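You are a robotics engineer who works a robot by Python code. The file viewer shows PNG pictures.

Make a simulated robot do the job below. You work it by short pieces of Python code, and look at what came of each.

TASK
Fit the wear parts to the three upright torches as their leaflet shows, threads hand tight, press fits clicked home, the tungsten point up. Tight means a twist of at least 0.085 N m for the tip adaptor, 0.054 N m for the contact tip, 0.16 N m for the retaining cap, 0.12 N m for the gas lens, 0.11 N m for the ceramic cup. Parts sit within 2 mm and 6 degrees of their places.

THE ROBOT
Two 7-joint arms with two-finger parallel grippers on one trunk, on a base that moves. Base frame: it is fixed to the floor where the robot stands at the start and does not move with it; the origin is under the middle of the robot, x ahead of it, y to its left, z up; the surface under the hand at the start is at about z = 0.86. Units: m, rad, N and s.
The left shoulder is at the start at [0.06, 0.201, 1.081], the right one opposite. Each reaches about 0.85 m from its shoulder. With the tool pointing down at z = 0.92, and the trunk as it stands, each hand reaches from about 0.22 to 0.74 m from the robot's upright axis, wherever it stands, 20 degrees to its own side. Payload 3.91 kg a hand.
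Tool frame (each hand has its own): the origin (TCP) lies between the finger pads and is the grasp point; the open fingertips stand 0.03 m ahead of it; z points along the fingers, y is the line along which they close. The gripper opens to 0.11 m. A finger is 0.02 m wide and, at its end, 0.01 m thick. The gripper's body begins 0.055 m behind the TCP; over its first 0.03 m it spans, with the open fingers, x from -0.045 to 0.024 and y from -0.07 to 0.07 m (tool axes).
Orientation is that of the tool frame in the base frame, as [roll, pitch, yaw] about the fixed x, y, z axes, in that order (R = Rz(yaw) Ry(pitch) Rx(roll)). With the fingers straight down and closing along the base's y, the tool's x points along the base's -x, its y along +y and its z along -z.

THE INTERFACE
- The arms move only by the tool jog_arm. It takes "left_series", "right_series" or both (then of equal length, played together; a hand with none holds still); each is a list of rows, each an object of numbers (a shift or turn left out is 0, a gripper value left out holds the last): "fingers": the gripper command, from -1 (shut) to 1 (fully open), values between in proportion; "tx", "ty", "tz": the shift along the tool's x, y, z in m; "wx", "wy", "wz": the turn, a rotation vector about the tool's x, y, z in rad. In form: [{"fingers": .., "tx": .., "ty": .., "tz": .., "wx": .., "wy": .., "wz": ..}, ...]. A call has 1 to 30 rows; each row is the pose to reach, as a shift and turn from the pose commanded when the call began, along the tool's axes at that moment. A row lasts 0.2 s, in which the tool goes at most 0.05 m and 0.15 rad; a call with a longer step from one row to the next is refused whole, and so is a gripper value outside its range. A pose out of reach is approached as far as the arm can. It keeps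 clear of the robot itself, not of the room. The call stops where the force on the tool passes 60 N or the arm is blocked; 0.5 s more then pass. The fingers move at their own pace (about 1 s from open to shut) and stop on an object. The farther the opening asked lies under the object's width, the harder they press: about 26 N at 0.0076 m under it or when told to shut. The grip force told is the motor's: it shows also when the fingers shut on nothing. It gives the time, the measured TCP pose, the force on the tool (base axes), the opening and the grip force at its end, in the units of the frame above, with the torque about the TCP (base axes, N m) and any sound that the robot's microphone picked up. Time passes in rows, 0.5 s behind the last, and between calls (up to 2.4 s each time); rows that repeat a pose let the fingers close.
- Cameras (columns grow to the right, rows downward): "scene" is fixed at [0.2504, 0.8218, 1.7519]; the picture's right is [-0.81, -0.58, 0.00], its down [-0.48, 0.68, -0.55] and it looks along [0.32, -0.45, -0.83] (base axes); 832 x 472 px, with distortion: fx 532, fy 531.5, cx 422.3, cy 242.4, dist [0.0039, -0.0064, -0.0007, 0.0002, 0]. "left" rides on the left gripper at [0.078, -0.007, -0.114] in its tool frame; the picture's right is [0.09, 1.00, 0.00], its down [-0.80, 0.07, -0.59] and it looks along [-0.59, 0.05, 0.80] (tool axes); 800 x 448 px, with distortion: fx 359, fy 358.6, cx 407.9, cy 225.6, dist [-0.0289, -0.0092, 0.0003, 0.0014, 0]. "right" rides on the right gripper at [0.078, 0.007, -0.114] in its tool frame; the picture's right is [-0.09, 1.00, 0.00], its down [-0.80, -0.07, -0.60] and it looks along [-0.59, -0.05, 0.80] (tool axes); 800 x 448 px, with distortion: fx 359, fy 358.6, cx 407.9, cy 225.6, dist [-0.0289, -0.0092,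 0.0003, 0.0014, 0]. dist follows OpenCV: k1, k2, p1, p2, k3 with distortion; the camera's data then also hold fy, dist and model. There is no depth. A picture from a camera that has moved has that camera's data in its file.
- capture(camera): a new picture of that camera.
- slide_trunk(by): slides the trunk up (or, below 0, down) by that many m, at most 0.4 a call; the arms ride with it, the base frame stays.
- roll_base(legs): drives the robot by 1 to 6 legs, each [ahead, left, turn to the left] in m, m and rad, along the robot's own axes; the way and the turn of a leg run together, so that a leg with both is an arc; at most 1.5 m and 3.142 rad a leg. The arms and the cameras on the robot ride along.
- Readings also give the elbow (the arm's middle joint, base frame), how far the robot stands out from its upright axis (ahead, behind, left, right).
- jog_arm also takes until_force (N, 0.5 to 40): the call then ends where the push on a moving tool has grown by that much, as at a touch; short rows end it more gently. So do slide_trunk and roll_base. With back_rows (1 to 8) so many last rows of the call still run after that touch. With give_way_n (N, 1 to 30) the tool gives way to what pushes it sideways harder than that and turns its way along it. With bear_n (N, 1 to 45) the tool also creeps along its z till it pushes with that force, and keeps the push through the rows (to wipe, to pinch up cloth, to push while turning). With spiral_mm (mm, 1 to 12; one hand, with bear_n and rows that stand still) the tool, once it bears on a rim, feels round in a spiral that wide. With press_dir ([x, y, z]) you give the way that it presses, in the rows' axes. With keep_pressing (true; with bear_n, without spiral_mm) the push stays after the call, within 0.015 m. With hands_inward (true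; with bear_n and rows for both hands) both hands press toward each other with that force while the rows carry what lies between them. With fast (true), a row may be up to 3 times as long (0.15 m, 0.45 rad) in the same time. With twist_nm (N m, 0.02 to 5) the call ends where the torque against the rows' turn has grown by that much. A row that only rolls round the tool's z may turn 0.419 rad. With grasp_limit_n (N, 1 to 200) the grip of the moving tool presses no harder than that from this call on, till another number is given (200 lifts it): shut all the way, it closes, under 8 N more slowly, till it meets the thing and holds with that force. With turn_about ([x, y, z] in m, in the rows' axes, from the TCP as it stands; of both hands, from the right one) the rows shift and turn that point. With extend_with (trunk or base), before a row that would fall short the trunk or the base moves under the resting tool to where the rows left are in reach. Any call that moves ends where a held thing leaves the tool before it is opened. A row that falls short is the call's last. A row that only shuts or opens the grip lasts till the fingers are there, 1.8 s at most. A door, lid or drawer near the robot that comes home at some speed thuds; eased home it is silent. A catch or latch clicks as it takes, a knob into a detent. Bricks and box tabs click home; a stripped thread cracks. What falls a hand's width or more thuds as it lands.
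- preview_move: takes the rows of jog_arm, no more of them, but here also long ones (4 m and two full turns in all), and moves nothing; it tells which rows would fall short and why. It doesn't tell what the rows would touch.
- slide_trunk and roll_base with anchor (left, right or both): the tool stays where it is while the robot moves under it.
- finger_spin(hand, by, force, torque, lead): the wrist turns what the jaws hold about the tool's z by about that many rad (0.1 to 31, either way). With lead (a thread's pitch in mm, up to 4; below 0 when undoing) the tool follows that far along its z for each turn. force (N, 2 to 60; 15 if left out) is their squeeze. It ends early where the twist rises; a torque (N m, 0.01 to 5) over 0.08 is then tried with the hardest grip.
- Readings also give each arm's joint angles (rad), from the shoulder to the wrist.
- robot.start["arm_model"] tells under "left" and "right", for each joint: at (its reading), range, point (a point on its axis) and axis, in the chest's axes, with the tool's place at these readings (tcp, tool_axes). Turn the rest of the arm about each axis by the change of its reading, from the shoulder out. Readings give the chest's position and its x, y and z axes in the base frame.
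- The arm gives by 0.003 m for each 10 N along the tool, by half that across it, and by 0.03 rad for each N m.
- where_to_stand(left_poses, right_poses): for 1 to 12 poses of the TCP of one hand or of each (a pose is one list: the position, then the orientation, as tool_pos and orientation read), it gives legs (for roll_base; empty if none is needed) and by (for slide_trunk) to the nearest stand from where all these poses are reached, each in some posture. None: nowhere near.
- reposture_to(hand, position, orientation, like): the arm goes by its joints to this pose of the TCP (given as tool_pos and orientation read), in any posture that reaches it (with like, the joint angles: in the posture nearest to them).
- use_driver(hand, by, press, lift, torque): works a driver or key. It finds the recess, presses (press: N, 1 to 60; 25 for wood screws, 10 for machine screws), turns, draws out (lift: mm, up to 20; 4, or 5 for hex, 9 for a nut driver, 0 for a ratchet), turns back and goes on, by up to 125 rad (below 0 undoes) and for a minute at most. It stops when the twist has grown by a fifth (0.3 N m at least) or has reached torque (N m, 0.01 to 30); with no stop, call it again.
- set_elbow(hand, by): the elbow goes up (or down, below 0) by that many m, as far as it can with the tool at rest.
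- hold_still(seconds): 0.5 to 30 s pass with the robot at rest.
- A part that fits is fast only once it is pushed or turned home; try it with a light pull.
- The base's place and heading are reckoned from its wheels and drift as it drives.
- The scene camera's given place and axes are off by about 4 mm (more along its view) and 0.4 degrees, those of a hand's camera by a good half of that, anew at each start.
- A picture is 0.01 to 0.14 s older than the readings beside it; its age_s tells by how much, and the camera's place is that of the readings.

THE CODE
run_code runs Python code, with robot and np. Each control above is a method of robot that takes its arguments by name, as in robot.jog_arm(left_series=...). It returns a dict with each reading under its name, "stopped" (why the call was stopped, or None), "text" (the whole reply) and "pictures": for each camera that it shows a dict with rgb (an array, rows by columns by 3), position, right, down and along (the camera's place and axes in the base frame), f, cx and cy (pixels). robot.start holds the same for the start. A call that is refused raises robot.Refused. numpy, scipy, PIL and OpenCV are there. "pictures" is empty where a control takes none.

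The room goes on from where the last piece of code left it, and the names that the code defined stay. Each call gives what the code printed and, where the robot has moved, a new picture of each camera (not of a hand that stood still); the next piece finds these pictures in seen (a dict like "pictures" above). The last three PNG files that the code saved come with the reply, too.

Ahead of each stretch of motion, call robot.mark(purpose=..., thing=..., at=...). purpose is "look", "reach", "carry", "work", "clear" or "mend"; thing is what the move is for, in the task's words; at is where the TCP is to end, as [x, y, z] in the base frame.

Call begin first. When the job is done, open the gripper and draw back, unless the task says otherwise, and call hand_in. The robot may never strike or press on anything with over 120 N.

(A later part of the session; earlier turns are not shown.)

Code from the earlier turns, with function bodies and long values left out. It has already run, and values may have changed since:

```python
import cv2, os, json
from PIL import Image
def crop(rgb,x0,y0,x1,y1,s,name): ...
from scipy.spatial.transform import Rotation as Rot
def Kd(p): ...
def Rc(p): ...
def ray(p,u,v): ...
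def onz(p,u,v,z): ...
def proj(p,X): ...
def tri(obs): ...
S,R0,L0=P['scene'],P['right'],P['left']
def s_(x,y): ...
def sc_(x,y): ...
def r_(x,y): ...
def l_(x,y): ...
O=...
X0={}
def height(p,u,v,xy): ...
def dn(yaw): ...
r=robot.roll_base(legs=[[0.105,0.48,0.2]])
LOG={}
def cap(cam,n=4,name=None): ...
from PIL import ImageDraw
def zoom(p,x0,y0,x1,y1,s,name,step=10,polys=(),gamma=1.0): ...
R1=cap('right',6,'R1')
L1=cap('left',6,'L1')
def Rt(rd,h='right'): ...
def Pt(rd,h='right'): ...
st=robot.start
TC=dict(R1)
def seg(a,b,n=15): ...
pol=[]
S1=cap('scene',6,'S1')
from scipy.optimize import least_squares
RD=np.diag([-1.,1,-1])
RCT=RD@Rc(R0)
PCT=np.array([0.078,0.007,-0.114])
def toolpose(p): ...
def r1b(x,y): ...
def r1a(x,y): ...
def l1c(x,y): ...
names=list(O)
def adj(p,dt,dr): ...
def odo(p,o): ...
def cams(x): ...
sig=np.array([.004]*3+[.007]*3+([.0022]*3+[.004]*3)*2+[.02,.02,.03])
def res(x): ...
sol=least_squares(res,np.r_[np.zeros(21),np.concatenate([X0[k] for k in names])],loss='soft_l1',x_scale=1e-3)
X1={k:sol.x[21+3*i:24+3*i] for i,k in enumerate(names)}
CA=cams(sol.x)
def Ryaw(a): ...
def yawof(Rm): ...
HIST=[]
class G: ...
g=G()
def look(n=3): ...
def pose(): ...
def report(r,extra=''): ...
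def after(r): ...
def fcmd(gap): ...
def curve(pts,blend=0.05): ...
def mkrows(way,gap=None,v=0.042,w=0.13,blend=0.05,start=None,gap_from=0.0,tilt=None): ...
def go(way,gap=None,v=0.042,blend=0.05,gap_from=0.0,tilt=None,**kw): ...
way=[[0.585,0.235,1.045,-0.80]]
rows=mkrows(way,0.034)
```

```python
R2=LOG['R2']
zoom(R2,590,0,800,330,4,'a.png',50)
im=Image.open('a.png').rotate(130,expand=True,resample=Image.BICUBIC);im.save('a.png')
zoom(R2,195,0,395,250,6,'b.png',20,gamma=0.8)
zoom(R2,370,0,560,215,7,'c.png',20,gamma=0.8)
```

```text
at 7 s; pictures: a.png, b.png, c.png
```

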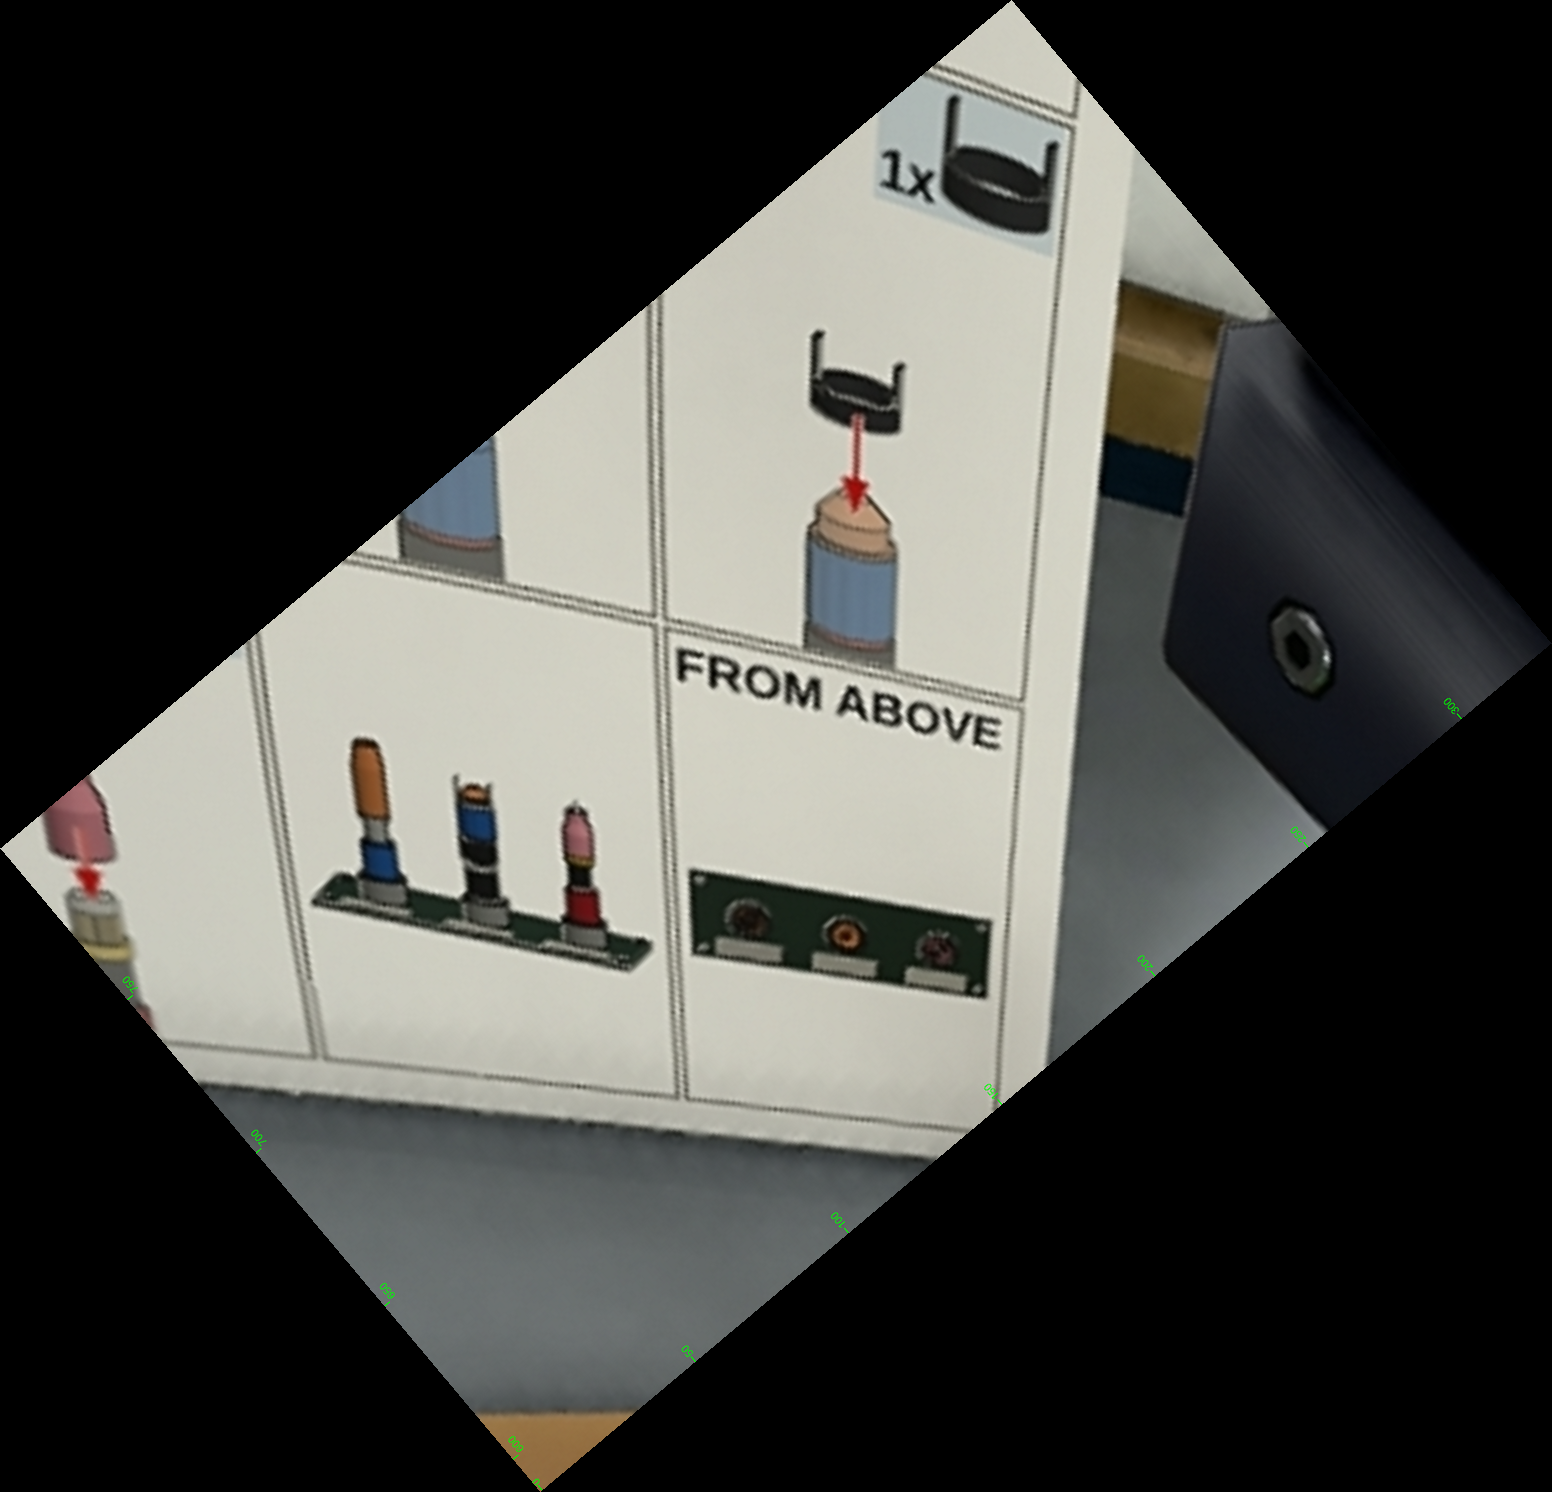

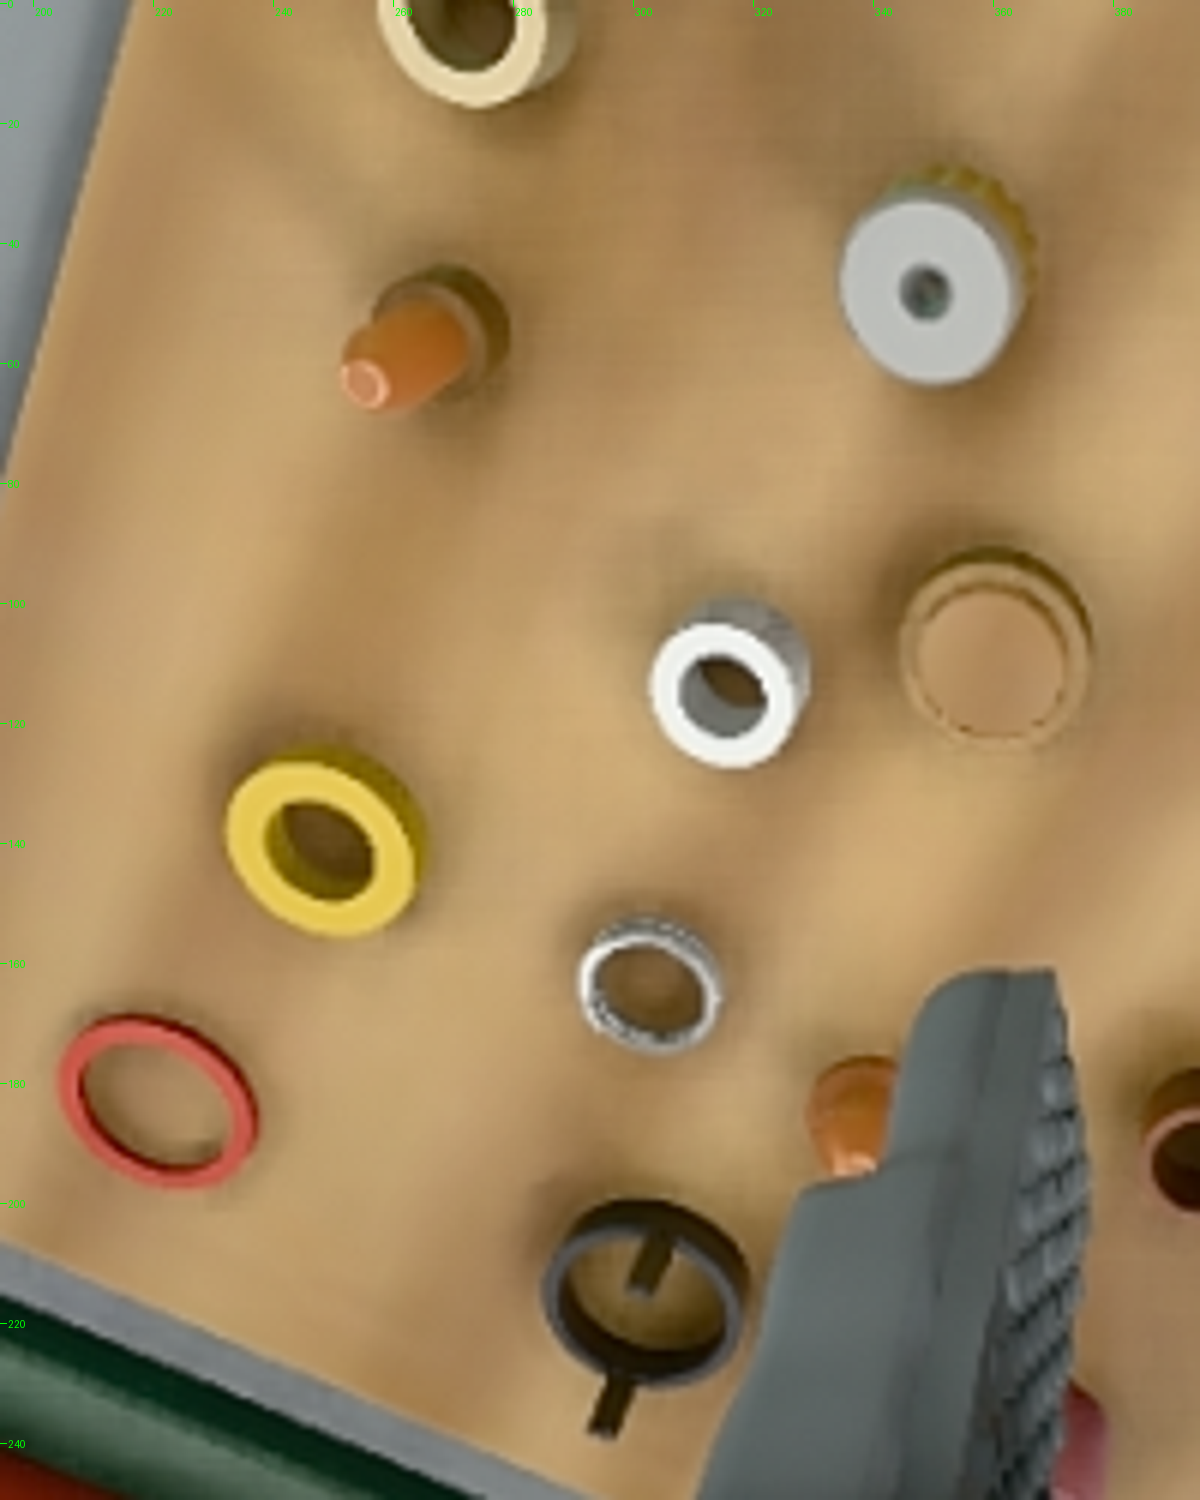

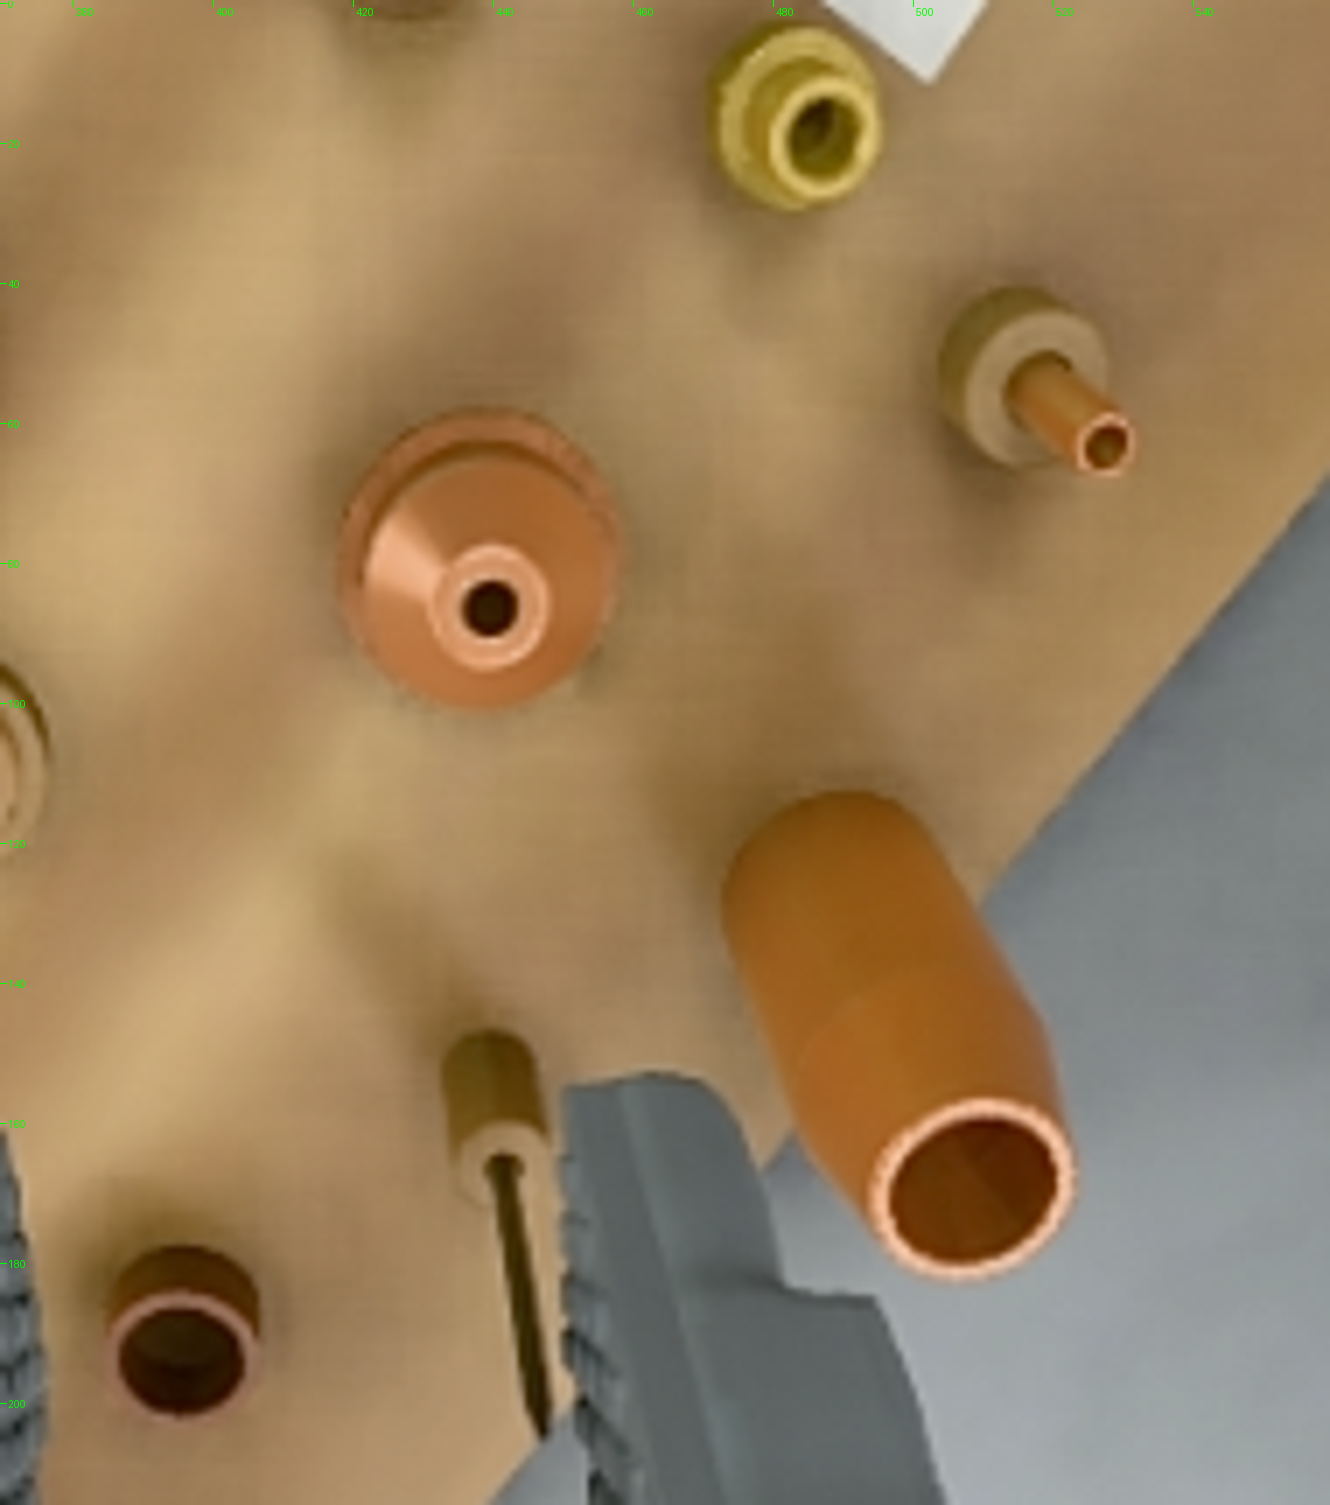

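```python
go([[0.632,0.162,1.01,-1.15],[0.633,0.159,0.94,-1.2]],blend=0.04)
R3=g.p
zoom(R3,300,40,520,260,6,'a.png',20,gamma=0.8)
```

```text
R3 t 8.4 pos [0.6321 0.1567 0.9414] yaw -1.205 tilt [0.002  0.0016] | read [0.6321, 0.1582, 0.9415] F [0.0, -0.1, -0.4] T [0.02, 0.0, -0.02] gap 0.034 grip 0.0 q7 0.922 stopped None 
   > right joints allow a turn about the tool's z of: [2.618, -4.363]
   err mm [-0.89 -2.3   1.41] rows 6
at 8 s; pictures: scene, right, a.png
```

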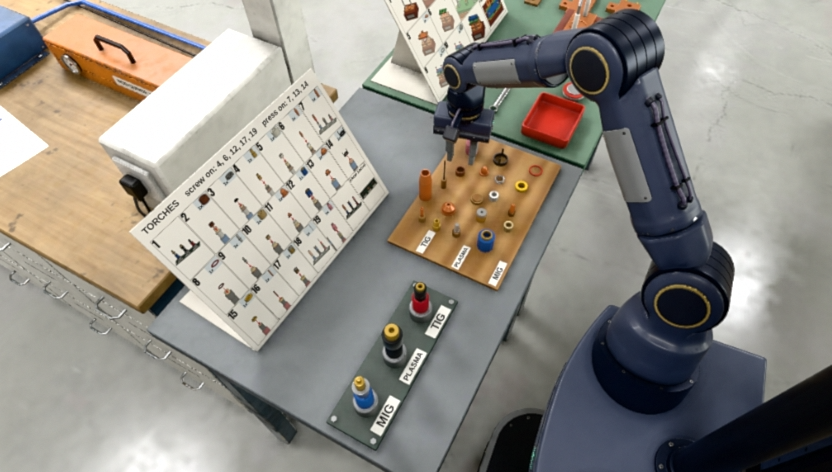

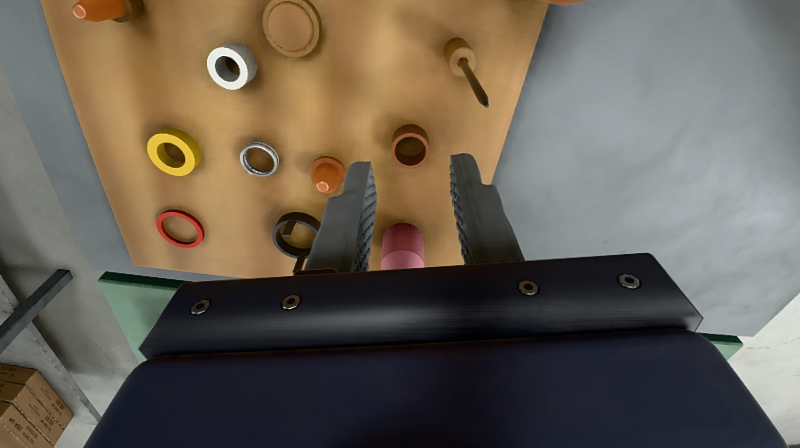

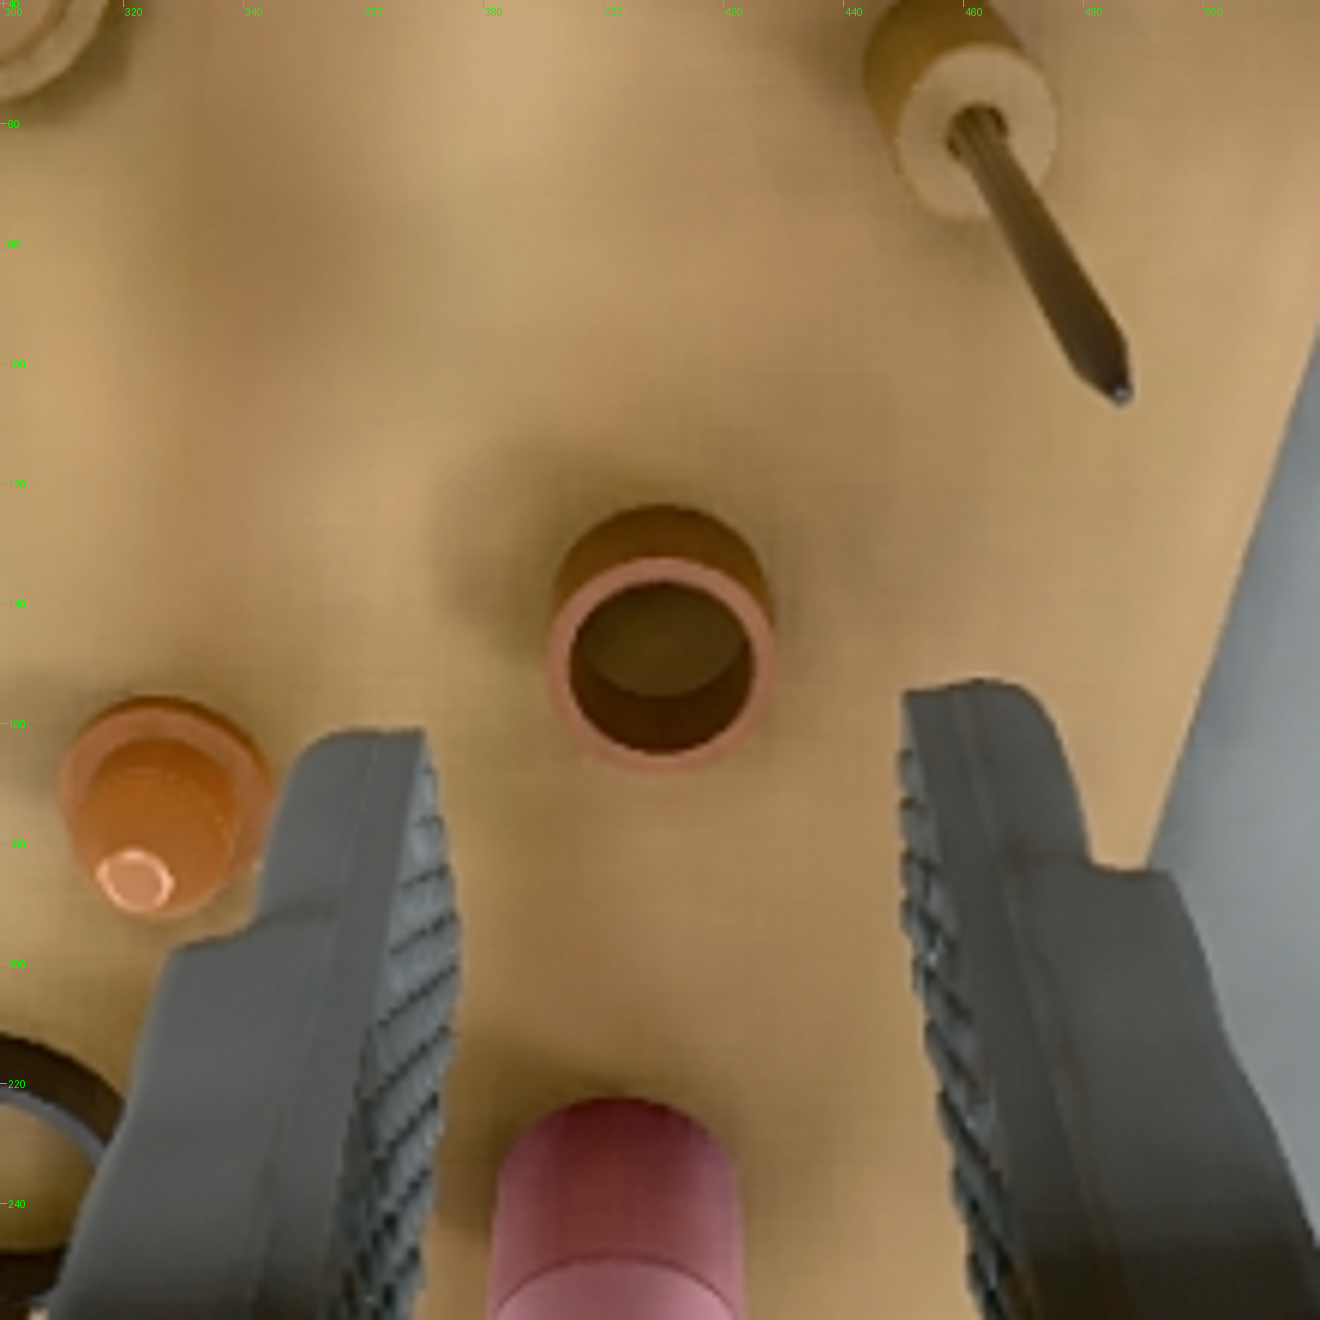

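```python
from scipy.ndimage import map_coordinates, gaussian_filter
def backz(p,uv,z):
    K,d=Kd(p); x=cv2.undistortPoints(np.array(uv,float).reshape(-1,1,2),K,d).reshape(-1,2)
    r=np.c_[x,np.ones(len(x))]@Rc(p).T; o=np.array(p['position']); return o+r*((z-o[2])/r[:,2])[:,None]
def lin(p):
    if '_lin' not in p: p['_lin']=(p['rgb']/255.)**1.6*255
    return p['_lin']
def samp(p,uv):
    a=lin(p); sh=uv.shape[:-1]; uv=uv.reshape(-1,2)
    return np.stack([map_coordinates(a[...,c],[uv[:,1],uv[:,0]],order=1,mode='nearest') for c in range(3)],-1).reshape(*sh,3)
def circ(X,r,th=None):
    th=np.linspace(0,2*np.pi,48,endpoint=False) if th is None else th
    return np.c_[X[0]+r*np.cos(th),X[1]+r*np.sin(th),np.full(len(th),X[2])]
def arcs(p,X,arc,n=48):
    # arc in degrees about the direction toward the camera (0 = near side)
    a0=np.arctan2(p['position'][1]-X[1],p['position'][0]-X[0])
    if arc is None: return a0+np.linspace(0,2*np.pi,n,endpoint=False)
    return a0+np.radians(np.concatenate([np.arange(a,b+.1,6.) for a,b in np.reshape(arc,(-1,2))]))
def normals(p,X,r,th):
    uv=proj(p,circ(X,r,th)); t=proj(p,circ(X,r,th+.01))-uv; n=np.c_[t[:,1],-t[:,0]]; n/=np.linalg.norm(n,axis=1)[:,None]
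    n*=np.sign(((uv-proj(p,X))*n).sum(1))[:,None]; return uv,n
def fitc(p,X,rs,arc=None,search=6,sign=None,fixr=False,win=(1.6,1.2,1.0)):
    """concentric level circles at height X[2]; sign +1: brighter outside"""
    X=np.array(X,float); rs=list(np.atleast_1d(rs)); m=len(rs)
    arc=arc if isinstance(arc,dict) else {i:arc for i in range(m)}
    sign=[0]*m if sign is None else list(np.atleast_1d(sign))
    ths=[arcs(p,X,arc.get(i)) for i in range(m)]
    def stren(d,s): return np.linalg.norm(d,axis=-1)*((np.sign(d.sum(-1))==s) if s else 1)
    if search:
        gr=np.arange(-search,search+.1,.5); D=np.stack(np.meshgrid(gr,gr),-1).reshape(-1,2); sc=0
        for r,th,s in zip(rs,ths,sign):
            uv,n=normals(p,X,r,th); q=uv[None]+D[:,None]
            sc=sc+np.sqrt(stren(samp(p,q+.9*n)-samp(p,q-.9*n),s)).mean(1)
        X=backz(p,proj(p,X)[0]+D[np.argmax(sc)],X[2])[0]
    for w in win:
        pts=[];idx=[];wt=[];t=np.arange(-w,w+.01,.1)
        for i,(r,th,s) in enumerate(zip(rs,ths,sign)):
            uv,n=normals(p,X,r,th); q=uv[:,None]+t[None,:,None]*n[:,None]
            G_=stren(samp(p,q+.6*n[:,None])-samp(p,q-.6*n[:,None]),s); mx=G_.max(1); W=np.clip(G_-0.6*mx[:,None],0,None)+1e-9
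            tt=(W*t).sum(1)/W.sum(1); ok=(mx>5)&(np.abs(t[G_.argmax(1)])<w-.05)&(uv>1).all(1)&(uv[:,0]<798)
            pts.append((uv+tt[:,None]*n)[ok]); idx+=[i]*ok.sum(); wt+=list(np.minimum(mx[ok],40)/40)
        pts=np.concatenate(pts); idx=np.array(idx,int); wt=np.array(wt)
        if len(pts)<6: return None
        B=backz(p,pts,X[2])[:,:2]; r0=np.array(rs)
        f=lambda x: np.r_[wt*(np.linalg.norm(B-x[:2],axis=1)-x[2:][idx])*1e3,(x[2:]-r0)*(1e5 if fixr else 1e2)]
        s_=least_squares(f,np.r_[X[:2],rs],loss='soft_l1',f_scale=0.08,x_scale=1e-3); X[:2]=s_.x[:2]; rs=list(s_.x[2:])
    return dict(X=X,r=np.array(rs),uv=proj(p,X)[0],rms=float(np.sqrt(np.mean(s_.fun[:len(pts)]**2))),n=len(pts),pts=pts,d=np.linalg.norm(X-p['position']))
def sheet(items,name,half=22,s=7,cols=5):
    T=[]
    for lab,p,f in items:
        u,v=f['uv']; im=zoom(p,u-half,v-half,u-half+2*half,v-half+2*half,s,None,1000,[f['pts']],0.8).resize((2*half*s,2*half*s)); ImageDraw.Draw(im).text((3,3),lab,fill=(255,255,0)); T.append(im)
    W=2*half*s; out=Image.new('RGB',(W*min(cols,len(T)),W*-(-len(T)//cols)))
    for i,t in enumerate(T): out.paste(t,(W*(i%cols),W*(i//cols)))
    out.save(name)
RAD={'oring':([.0098,.012],[0,0]),'yellow':([.0064,.0112],[1,-1]),'white':([.0046,.0082],[1,-1]),'brown':([.007,.0085],[1,0]),'lens':([.0023,.008],[1,-1]),
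'swirl':([.0052,.0082],[1,-1]),'shield':([.0023],[1]),'mnoz':([.0067,.0082],[1,-1]),'adaptor':([.003],[1]),'spring':([.0068],[1]),'cap':([.0068,.010],[1,-1]),'pink':([.005,.0075],[1,-1]),
'TIG':([.0036,.007],[1,-1]),'PLA':([.0042,.0098],[1,-1]),'disc':([.009],[0]),'collet':([.0016],[1])}
VIS={'R0':['oring','yellow','brown','lens','swirl','adaptor','spring','cap'],'R1':['white','brown','lens','swirl','shield','mnoz','adaptor','cap','pink','TIG','PLA','yellow'],
'R2':['oring','yellow','white','brown','lens','shield','mnoz','adaptor','spring','collet'],'R3':['oring','yellow','white','brown','spring']}
FIT={};items=[]
for nm,ks in VIS.items():
    p=LOG[nm]
    for k in ks:
        f=fitc(p,X1[k],RAD[k][0],sign=RAD[k][1],search=9)
        FIT[nm,k]=f; items.append((nm+k,p,f)); print(nm,k,np.round(f['X'],4),np.round(f['r']*1e3,2),round(f['rms'],2),f['n'])
sheet(items,'a.png',26,4,7)
```

```text
R0 oring [0.503  0.0565 0.8667] [11.73 11.74] 0.22 94
R0 yellow [0.5047 0.116  0.873 ] [ 7.8  12.96] 0.17 96
R0 brown [0.6337 0.1566 0.8776] [8.31 8.31] 0.18 96
R0 lens [0.5314 0.234  0.8897] [2.79 9.68] 0.2 79
R0 swirl [0.4739 0.2237 0.8796] [6.06 9.44] 0.13 96
R0 adaptor [0.5912 0.3058 0.8944] [2.89] 0.16 48
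R0 spring [0.5532 0.1247 0.8716] [8.] 0.32 47
R0 cap [0.4901 0.285  0.9054] [ 7.86 10.26] 0.18 96
R1 white [0.539  0.1758 0.8775] [5.59 9.54] 0.16 96
R1 brown [0.6342 0.1582 0.8776] [8.28 8.28] 0.2 96
R1 lens [0.532  0.2376 0.8897] [2.91 9.55] 0.18 96
R1 swirl [0.4747 0.2272 0.8796] [6.18 9.42] 0.14 96
R1 shield [0.5983 0.2577 0.886 ] [3.] 0.11 48
R1 mnoz [0.6611 0.2513 0.9384] [ 7.81 10.29] 0.32 96
R1 adaptor [0.5915 0.3102 0.8944] [3.11] 0.17 48
R1 cap [0.4906 0.2882 0.9054] [ 7.88 10.3 ] 0.17 96
R1 pink [0.6475 0.0919 0.9157] [6.14 9.23] 0.32 95
R1 TIG [0.5081 0.4812 0.9701] [4.22 6.74] 0.13 96
R1 PLA [0.496  0.5746 0.9802] [ 4.81 10.72] 0.1 96
R1 yellow [0.5055 0.119  0.873 ] [ 7.76 12.95] 0.14 86
R2 oring [0.504  0.0542 0.8667] [11.85 11.86] 0.13 96
R2 yellow [0.5075 0.1169 0.873 ] [ 6.27 11.46] 0.26 57
R2 white [0.5403 0.1725 0.8775] [5.78 9.55] 0.11 96
R2 brown [0.6353 0.1551 0.8776] [8.36 8.36] 0.1 96
R2 lens [0.534  0.2336 0.8897] [2.98 9.6 ] 0.1 96
R2 shield [0.6005 0.2531 0.886 ] [3.01] 0.08 48
R2 mnoz [0.6619 0.25   0.9384] [8.2  9.71] 0.11 96
R2 adaptor [0.594  0.3057 0.8944] [3.56] 0.12 48
R2 spring [0.5543 0.1245 0.8716] [7.47] 0.28 31
R2 collet [0.6315 0.3042 0.9039] [1.98] 0.07 48
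R3 oring [0.5022 0.0529 0.8667] [ 9.61 11.92] 0.13 67
R3 yellow [0.506  0.1139 0.873 ] [ 7.72 12.86] 0.07 55
R3 white [0.5387 0.1716 0.8775] [5.3  8.98] 0.15 44
R3 brown [0.634  0.1553 0.8776] [7.24 9.1 ] 0.2 46
R3 spring [0.5546 0.1232 0.8716] [7.62] 0.19 32
at 8 s; pictures: a.png
```

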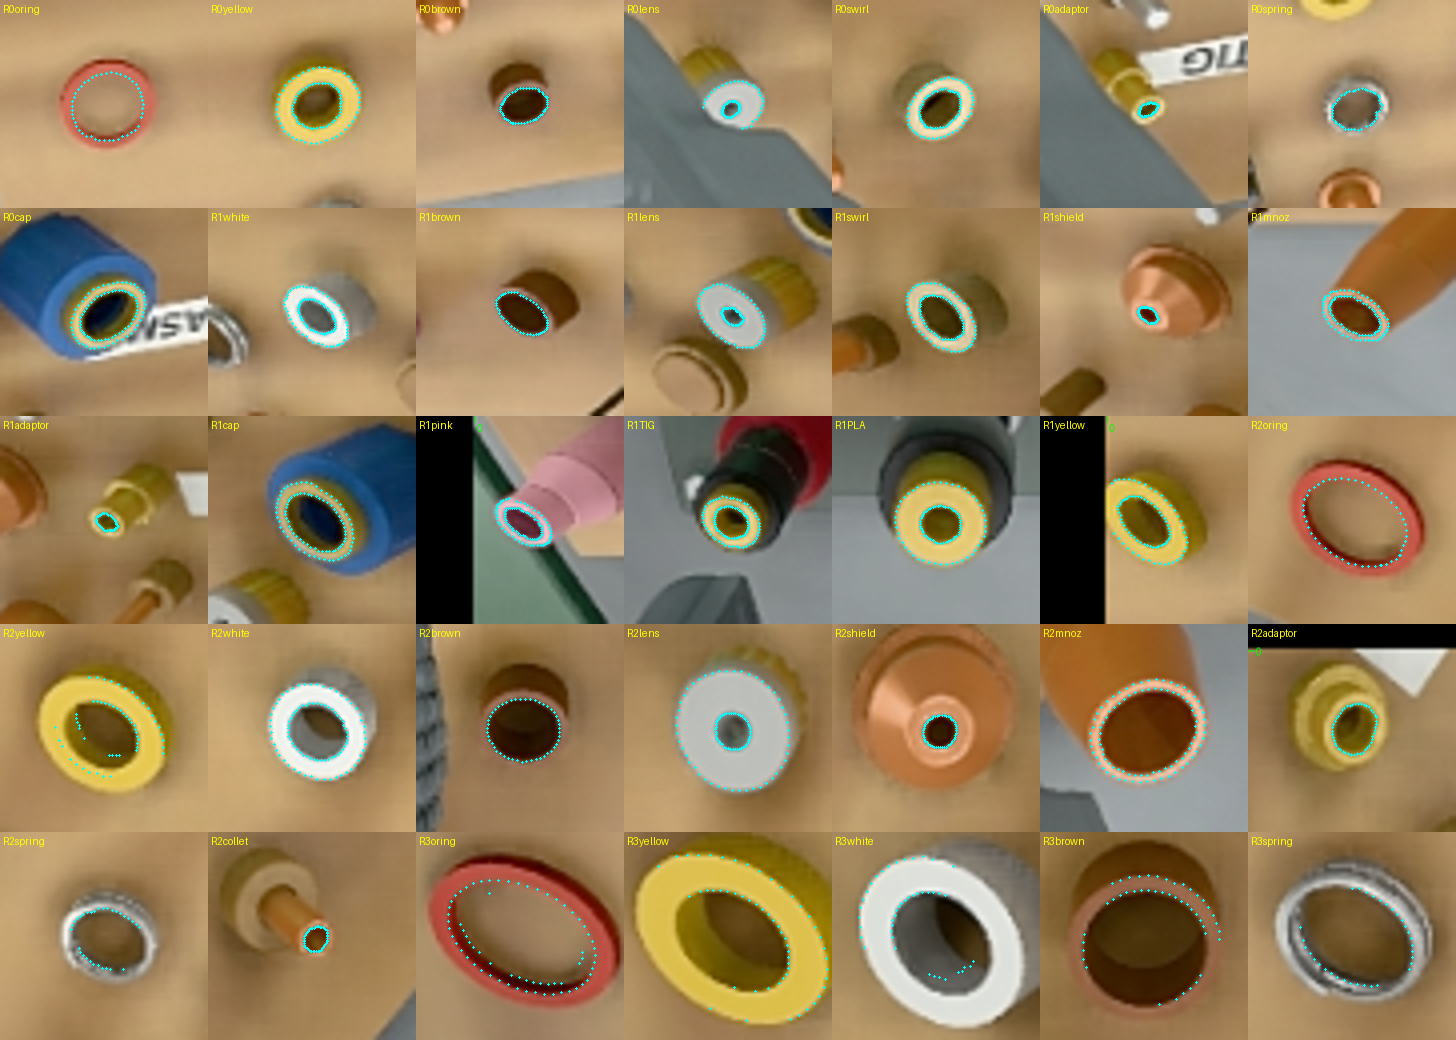

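```python
RAD.update({'oring':([.0118,.0145],[1,1]),'yellow':([.0078,.013],[1,-1]),'white':([.0057,.0095],[1,-1]),'brown':([.0083],[1]),'lens':([.0029,.0096],[1,-1]),
'swirl':([.0061,.0094],[1,-1]),'shield':([.003],[1]),'mnoz':([.0081,.0099],[1,-1]),'adaptor':([.0035,.0052],[1,-1]),'spring':([.0085],[1]),'cap':([.0079,.0103],[1,-1]),'pink':([.0061,.0092],[1,-1]),
'TIG':([.0042,.0067],[1,-1]),'PLA':([.0048,.0107],[1,-1]),'collet':([.002],[1])})
RAD['oring']=([.0118],[0])
VIS={'R0':['oring','yellow','brown','lens','swirl','cap'],'R1':['white','brown','lens','swirl','shield','mnoz','cap','pink','TIG','PLA'],
'R2':['oring','yellow','white','brown','lens','shield','mnoz','collet'],'R3':['oring','yellow','white','brown']}
FIT={};items=[]
for nm,ks in VIS.items():
    p=LOG[nm]
    for k in ks:
        f=fitc(p,X1[k],RAD[k][0],sign=RAD[k][1],search=9)
        FIT[nm,k]=f; items.append((nm+k,p,f)); print(nm,k,np.round(f['X'],4),np.round(f['r']*1e3,2),round(f['rms'],2),f['n'])
sheet(items,'a.png',26,4,7)
```

```text
R0 oring [0.503  0.0565 0.8667] [11.77] 0.27 48
R0 yellow [0.5047 0.116  0.873 ] [ 7.8  12.96] 0.17 96
R0 brown [0.6337 0.1566 0.8776] [8.31] 0.18 48
R0 lens [0.5314 0.234  0.8897] [2.79 9.68] 0.2 79
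R0 swirl [0.4739 0.2237 0.8796] [6.06 9.44] 0.13 96
R0 cap [0.4901 0.285  0.9054] [ 7.86 10.26] 0.18 96
R1 white [0.539  0.1758 0.8775] [5.59 9.54] 0.16 96
R1 brown [0.6342 0.1582 0.8776] [8.28] 0.2 48
R1 lens [0.532  0.2376 0.8897] [2.91 9.55] 0.18 96
R1 swirl [0.4747 0.2272 0.8796] [6.18 9.42] 0.14 96
R1 shield [0.5983 0.2577 0.886 ] [3.] 0.11 48
R1 mnoz [0.6611 0.2513 0.9384] [ 7.81 10.29] 0.32 96
R1 cap [0.4906 0.2882 0.9054] [ 7.88 10.3 ] 0.17 96
R1 pink [0.6475 0.0919 0.9157] [6.14 9.22] 0.32 95
R1 TIG [0.5081 0.4812 0.9701] [4.22 6.74] 0.13 96
R1 PLA [0.496  0.5746 0.9802] [ 4.81 10.72] 0.1 96
R2 oring [0.504  0.0542 0.8667] [11.86] 0.13 48
R2 yellow [0.5069 0.1152 0.873 ] [ 7.78 12.98] 0.1 96
R2 white [0.5403 0.1725 0.8775] [5.78 9.55] 0.11 96
R2 brown [0.6353 0.1551 0.8776] [8.36] 0.1 48
R2 lens [0.534  0.2336 0.8897] [2.98 9.6 ] 0.1 96
R2 shield [0.6005 0.2531 0.886 ] [3.01] 0.08 48
R2 mnoz [0.6619 0.25   0.9384] [8.2  9.71] 0.11 96
R2 collet [0.6315 0.3042 0.9039] [1.98] 0.07 48
R3 oring [0.5022 0.0529 0.8667] [11.92] 0.08 48
R3 yellow [0.5059 0.1138 0.873 ] [ 7.8  12.95] 0.08 96
R3 white [0.5391 0.1712 0.8775] [5.84 9.5 ] 0.05 96
R3 brown [0.6339 0.154  0.8776] [8.38] 0.06 48
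at 8 s; pictures: a.png
```

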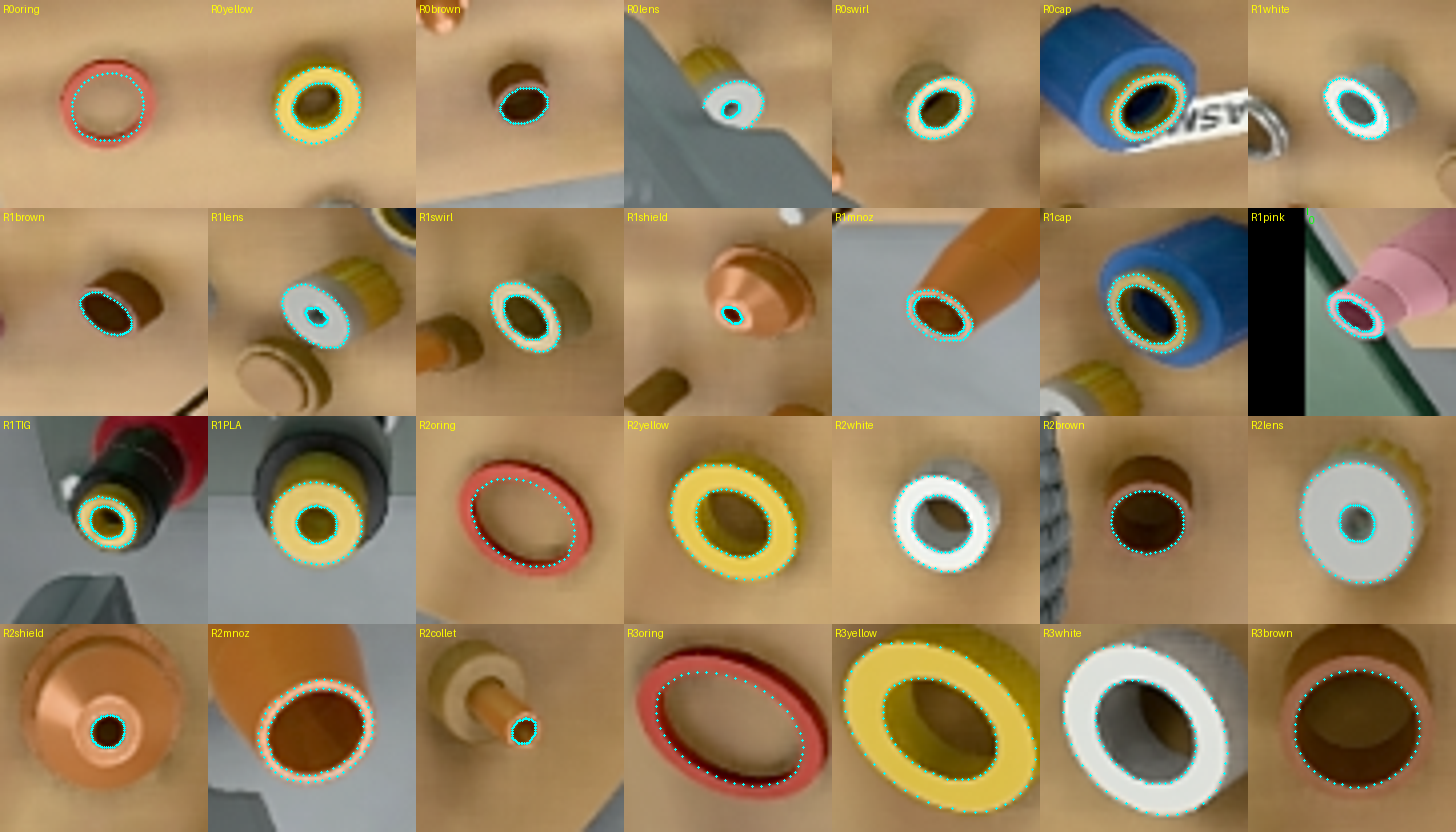

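```python
from scipy.sparse import lil_matrix
AM=robot.start['arm_model']['right']
def FK(q):
    Rm=np.eye(3);t=np.zeros(3)
    for i in range(7):
        a=np.array(AM['axis'][i]);a=a/np.linalg.norm(a);pt=np.array(AM['point'][i]);Ri=Rot.from_rotvec(a*(q[i]-AM['at'][i])).as_matrix()
        t=t+Rm@(pt-Ri@pt);Rm=Rm@Ri
    return Rm@np.array(AM['tcp'])+t, Rm@np.array(AM['tool_axes']).T
RDG={'R0':robot.start,'R1':r}
for nm,rd in HIST: RDG[nm]=rd
CH=np.array([0.0571,0.4853,1.0805]);RCH=Rot.from_rotvec([0,0,0.2165]).as_matrix()
for nm in ['R1','R2','R3']:
    rd=RDG[nm];p,Rm=FK(rd['right_joint angles']);p=CH+RCH@p;Rm=RCH@Rm;pc,Rcam=toolpose(LOG[nm])
    print(nm,'FK',np.round(p,4),np.round(Rot.from_matrix(Rm@RD.T).as_rotvec(),4),'cam',np.round(pc,4),np.round(Rot.from_matrix(Rcam@RD.T).as_rotvec(),4),'read',Pt(rd),np.round(Rot.from_matrix(Rt(rd)@RD.T).as_rotvec(),4))
OBS={(nm,k):(f['uv'],0.15 if k!='oring' else 0.5) for (nm,k),f in FIT.items()}
HE=np.zeros(6); LM={k:X1[k].copy() for k in X1}; POSE={}
def camof(p,pos,Rm,he=None):
    he=HE if he is None else he
    q=dict(p); M=Rm@Rot.from_rotvec(he[3:]).as_matrix()@RCT; q['position']=pos+Rm@(PCT+he[:3]); q['right'],q['down'],q['along']=M.T; return q
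KK,DD=Kd(R1)
def fproj(Xc):
    x=Xc[:,0]/Xc[:,2];y=Xc[:,1]/Xc[:,2];r2=x*x+y*y;k=1+DD[0]*r2+DD[1]*r2*r2
    return np.c_[KK[0,0]*(x*k+2*DD[2]*x*y+DD[3]*(r2+2*x*x))+KK[0,2],KK[1,1]*(y*k+DD[2]*(r2+2*y*y)+2*DD[3]*x*y)+KK[1,2]]
def prior(nm):
    pc,Rcam=toolpose(LOG[nm]);rd=RDG[nm]
    return (pc+Pt(rd))/2,Rot.from_matrix([Rcam,Rt(rd)]).mean().as_matrix()
FING=[(0.110,-1,1,287.5,168.5),(0.110,-1,-1,298.7,203),(0.110,1,1,537,147.8),(0.110,1,-1,532,185.5),(0.034,-1,1,370,160.9),(0.034,1,1,449.8,154.3)]
def BA(fw=1.0,verbose=True):
    global HE
    ims=sorted({a for a,b in OBS},key=lambda s:int(s[1:])); ks=sorted({b for a,b in OBS})
    PR=[prior(n) for n in ims]; P0=np.array([a for a,b in PR]); RR0=Rot.from_matrix([b for a,b in PR])
    ii=np.array([ims.index(a) for a,b in OBS]);kk=np.array([ks.index(b) for a,b in OBS]);UV=np.array([v[0] for v in OBS.values()]);SG=np.array([v[1] for v in OBS.values()])
    L0_=np.array([LM[k] for k in ks]); SP=np.array([[.0004]*3+[.0014]*3 if n!='R0' else [.01,.01,.0005,.0014,.0014,.02] for n in ims]); F=np.array(FING)
    def un(x): return x[:6],x[6:9],x[9:9+6*len(ims)].reshape(-1,6),x[9+6*len(ims):].reshape(-1,3)
    def res(x):
        he,fg,dp,dl=un(x); Rm=Rot.from_rotvec(dp[:,3:])*RR0; M=Rot.from_rotvec(he[3:]).as_matrix()@RCT
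        Xt=Rm[ii].inv().apply((L0_+dl)[kk]-(P0+dp[:,:3])[ii]); e=(fproj((Xt-PCT-he[:3])@M)-UV)/SG[:,None]
        Xf=np.c_[F[:,2]*(0.009+fg[0]),F[:,1]*(F[:,0]/2+fg[1]),np.full(len(F),0.03+fg[2])]; ef=(fproj((Xf-PCT-he[:3])@M)-F[:,3:])/0.6*fw
        return np.r_[e.ravel(),ef.ravel(),he/np.array([.0022]*3+[.004]*3),fg/np.array([.002,.001,.0007]),(dp/SP).ravel(),dl.ravel()/.01]
    s=least_squares(res,np.r_[HE,np.zeros(3+6*len(ims)+3*len(ks))],x_scale=1e-3,loss='soft_l1',f_scale=2)
    he,fg,dp,dl=un(s.x); HE=he.copy(); C=np.sqrt(np.diag(np.linalg.inv(s.jac.T@s.jac))); sh,_,_,sl=un(C)
    for i,n in enumerate(ims): POSE[n]=(P0[i]+dp[i,:3],(Rot.from_rotvec(dp[i,3:])*RR0[i]).as_matrix())
    for i,k in enumerate(ks): LM[k]=L0_[i]+dl[i]
    e=s.fun[:2*len(UV)].reshape(-1,2)*SG[:,None]
    print('HE',np.round(he*1e3,2),'+-',np.round(sh*1e3,2),'fg',np.round(fg*1e3,2),'rms px %.3f'%np.sqrt((e**2).mean()),'fing',np.round(s.fun[2*len(UV):2*len(UV)+2*len(F)]*.6/fw,1))
    print('dp rms',np.round(np.sqrt((dp[1:]**2).mean(0))*1e3,2),'outliers',[(o,np.round(a,1)) for o,a,sg in zip(OBS,e,SG) if np.abs(a).max()>3*sg])
    if verbose:
        for i,n in enumerate(ims[:8]): print(n,np.round(dp[i]*1e3,2))
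        for i,k in enumerate(ks): print(k,np.round(LM[k],4),np.round(sl[i]*1e3,1))
BA(1e-3,False);BA()
```

```text
R1 FK [0.4185 0.5881 1.1795] [3.000e-04 1.000e-04 2.142e-01] cam [0.4196 0.592  1.1782] [-1.700e-03 -1.000e-04  2.187e-01] read [0.4201 0.5925 1.1789] [-6.000e-04 -1.000e-04  2.156e-01]
R2 FK [0.5824 0.2338 1.0453] [-2.200e-03  7.000e-04 -7.985e-01] cam [0.5857 0.2351 1.0447] [-3.300e-03  6.000e-04 -8.007e-01] read [0.5841 0.2367 1.0459] [-0.003   0.0024 -0.8006]
R3 FK [0.6294 0.1556 0.9423] [ 0.0039  0.0027 -1.2052] cam [0.6321 0.1567 0.9414] [ 8.0000e-04  2.6000e-03 -1.2047e+00] read [0.6321 0.1582 0.9415] [ 0.0013  0.003  -1.2036]
HE [ 1.65 -0.58  0.03  1.39 -0.8   0.93] +- [1.22 1.35 1.82 1.9  2.88 3.02] fg [0. 0. 0.] rms px 0.050 fing [-0.8  2.8 -1.3  1.6 -2.4  3.1 -1.9  1.3 -0.   3.3 -2.9  3.6]
dp rms [0.01 0.13 0.18 0.29 0.23 0.65] outliers []
HE [ 1.32 -1.27 -1.46  1.4   0.16  1.37] +- [0.56 0.32 0.94 1.64 2.35 1.7 ] fg [0.49 0.66 0.22] rms px 0.051 fing [-0.1 -0.3 -0.1  0.3 -0.1 -0.2  0.1 -0.2  0.2  0.2 -0.1  0.3]
dp rms [0.05 0.1  0.2  0.2  0.36 0.6 ] outliers []
R0 [ 1.63  1.46  0.03  0.14 -0.28  1.72]
R1 [-0.06  0.    0.09 -0.32  0.58  0.01]
R2 [-0.   -0.12 -0.3  -0.12 -0.24  0.5 ]
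R3 [ 0.06  0.12  0.14 -0.04 -0.06 -0.91]
PLA [0.4959 0.5726 0.9804] [4.5 0.5 9. ]
TIG [0.5076 0.4787 0.9708] [4.4 2.7 8.6]
brown [0.6319 0.1558 0.8799] [0.4 0.6 1.3]
cap [0.4895 0.2848 0.9059] [0.4 0.5 1.2]
collet [0.6293 0.3047 0.9036] [3.5 0.6 9.4]
lens [0.5309 0.2338 0.8901] [0.4 0.5 1.2]
mnoz [0.6572 0.2511 0.9431] [0.6 0.5 1.4]
oring [0.501  0.0561 0.8702] [0.5 0.8 1.3]
pink [0.6459 0.0882 0.9172] [4.4 7.2 5.5]
shield [0.5979 0.2532 0.8857] [0.4 0.5 1.3]
swirl [0.4733 0.2235 0.88  ] [0.4 0.5 1.2]
white [0.5372 0.1729 0.8791] [0.4 0.5 1.1]
yellow [0.5037 0.1154 0.8746] [0.4 0.6 1.2]
at 8 s; pictures: none, as the robot has not moved
```

```python
def CAM(nm): 
    lin(LOG[nm]); return camof(LOG[nm],*POSE[nm])
def fitz(p,xy,z,r,arc,sign=0,search=0.002,freer=True):
    """height and radius of a circle on a known upright axis"""
    X=np.r_[xy[:2],z]; th=arcs(p,X,arc); best=None
    for zz in np.arange(z-search,z+search+1e-6,0.0002):
        for rr in (np.arange(r-.0008,r+.00081,.0002) if freer else [r]):
            uv,n=normals(p,np.r_[xy[:2],zz],rr,th); d=samp(p,uv+.8*n)-samp(p,uv-.8*n); sc=np.sqrt(np.linalg.norm(d,axis=1)*((np.sign(d.sum(1))==sign) if sign else 1)).mean()
            if best is None or sc>best[0]: best=(sc,zz,rr)
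    _,z,r=best
    f=fitc(p,np.r_[xy[:2],z],[r],arc=arc,search=0,sign=[sign],fixr=True,win=(1.2,1.0))
    pts=f['pts']
    s=least_squares(lambda x:np.r_[(np.linalg.norm(backz(p,pts,x[0])[:,:2]-xy[:2],axis=1)-x[1])*1e3,(x[1]-r)*(1 if freer else 1e5)],[z,r],loss='soft_l1',f_scale=.1,x_scale=1e-3)
    f['z'],f['r']=s.x; return f
c3=CAM('R3');c2=CAM('R2');c1=CAM('R1');items=[]
for nm,c in (('R2',c2),('R3',c3)):
  for k,ro in (('brown',.0102),('yellow',.013),('white',.0095)):
    ft=fitz(c,LM[k],LM[k][2],ro,None,0,0.0003)
    f=fitz(c,LM[k],0.868,ft['r'],[-70,70],1,0.003,False); print(nm,k,'top',round(ft['z'],4),round(ft['r'],4),'bottom',round(f['z'],4)); items.append((nm+k,c,f))
f=fitc(c1,[0.4825,0.666,0.969],[0.0117],search=5,sign=[-1],arc=[-110,110]);print(f['X'],f['r']);items.append(('fl',c1,f))
f=fitc(c1,[0.4825,0.666,0.987],[0.0072],search=5,sign=[-1],arc=[-150,150]);print(f['X'],f['r']);items.append(('st',c1,f))
ax=LM['PLA'][:2]*2-LM['TIG'][:2];print(ax)
for lab,xy in {'flange':(1358,524),'studtop':(1378,587),'pintop':(1388,612)}.items(): print(lab,height(c1,*r1a(*xy)[1:],ax))
Lc=CA[id(L1)]
for lab,xy in {'flange':(1028,604),'studtop':(972,660),'pintop':(950,683)}.items(): print(lab,height(Lc,*l1c(*xy)[1:],X1['MIG'][:2]))
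sheet(items,'a.png',36,4,4)
```

```text
R2 brown top 0.8782 0.0096 bottom 0.8652
R2 yellow top 0.8746 0.013 bottom 0.8664
R2 white top 0.8791 0.0096 bottom 0.8661
R3 brown top 0.8801 0.0103 bottom 0.8669
R3 yellow top 0.8746 0.013 bottom 0.8663
R3 white top 0.8792 0.0095 bottom 0.8645
[0.48202958 0.66517138 0.969     ] [0.01297682]
[0.48332851 0.66566226 0.987     ] [0.00715571]
[0.48425796 0.66642358]
flange [0.48416355 0.66658122 0.96224508]
studtop [0.4843337  0.66629654 0.98530557]
pintop [0.48424581 0.66644392 0.99403272]
flange [0.48359001 0.66991877 0.96516034]
studtop [0.48333884 0.66952996 0.98775246]
pintop [0.48330818 0.66948265 0.99636544]
at 8 s; pictures: a.png
```

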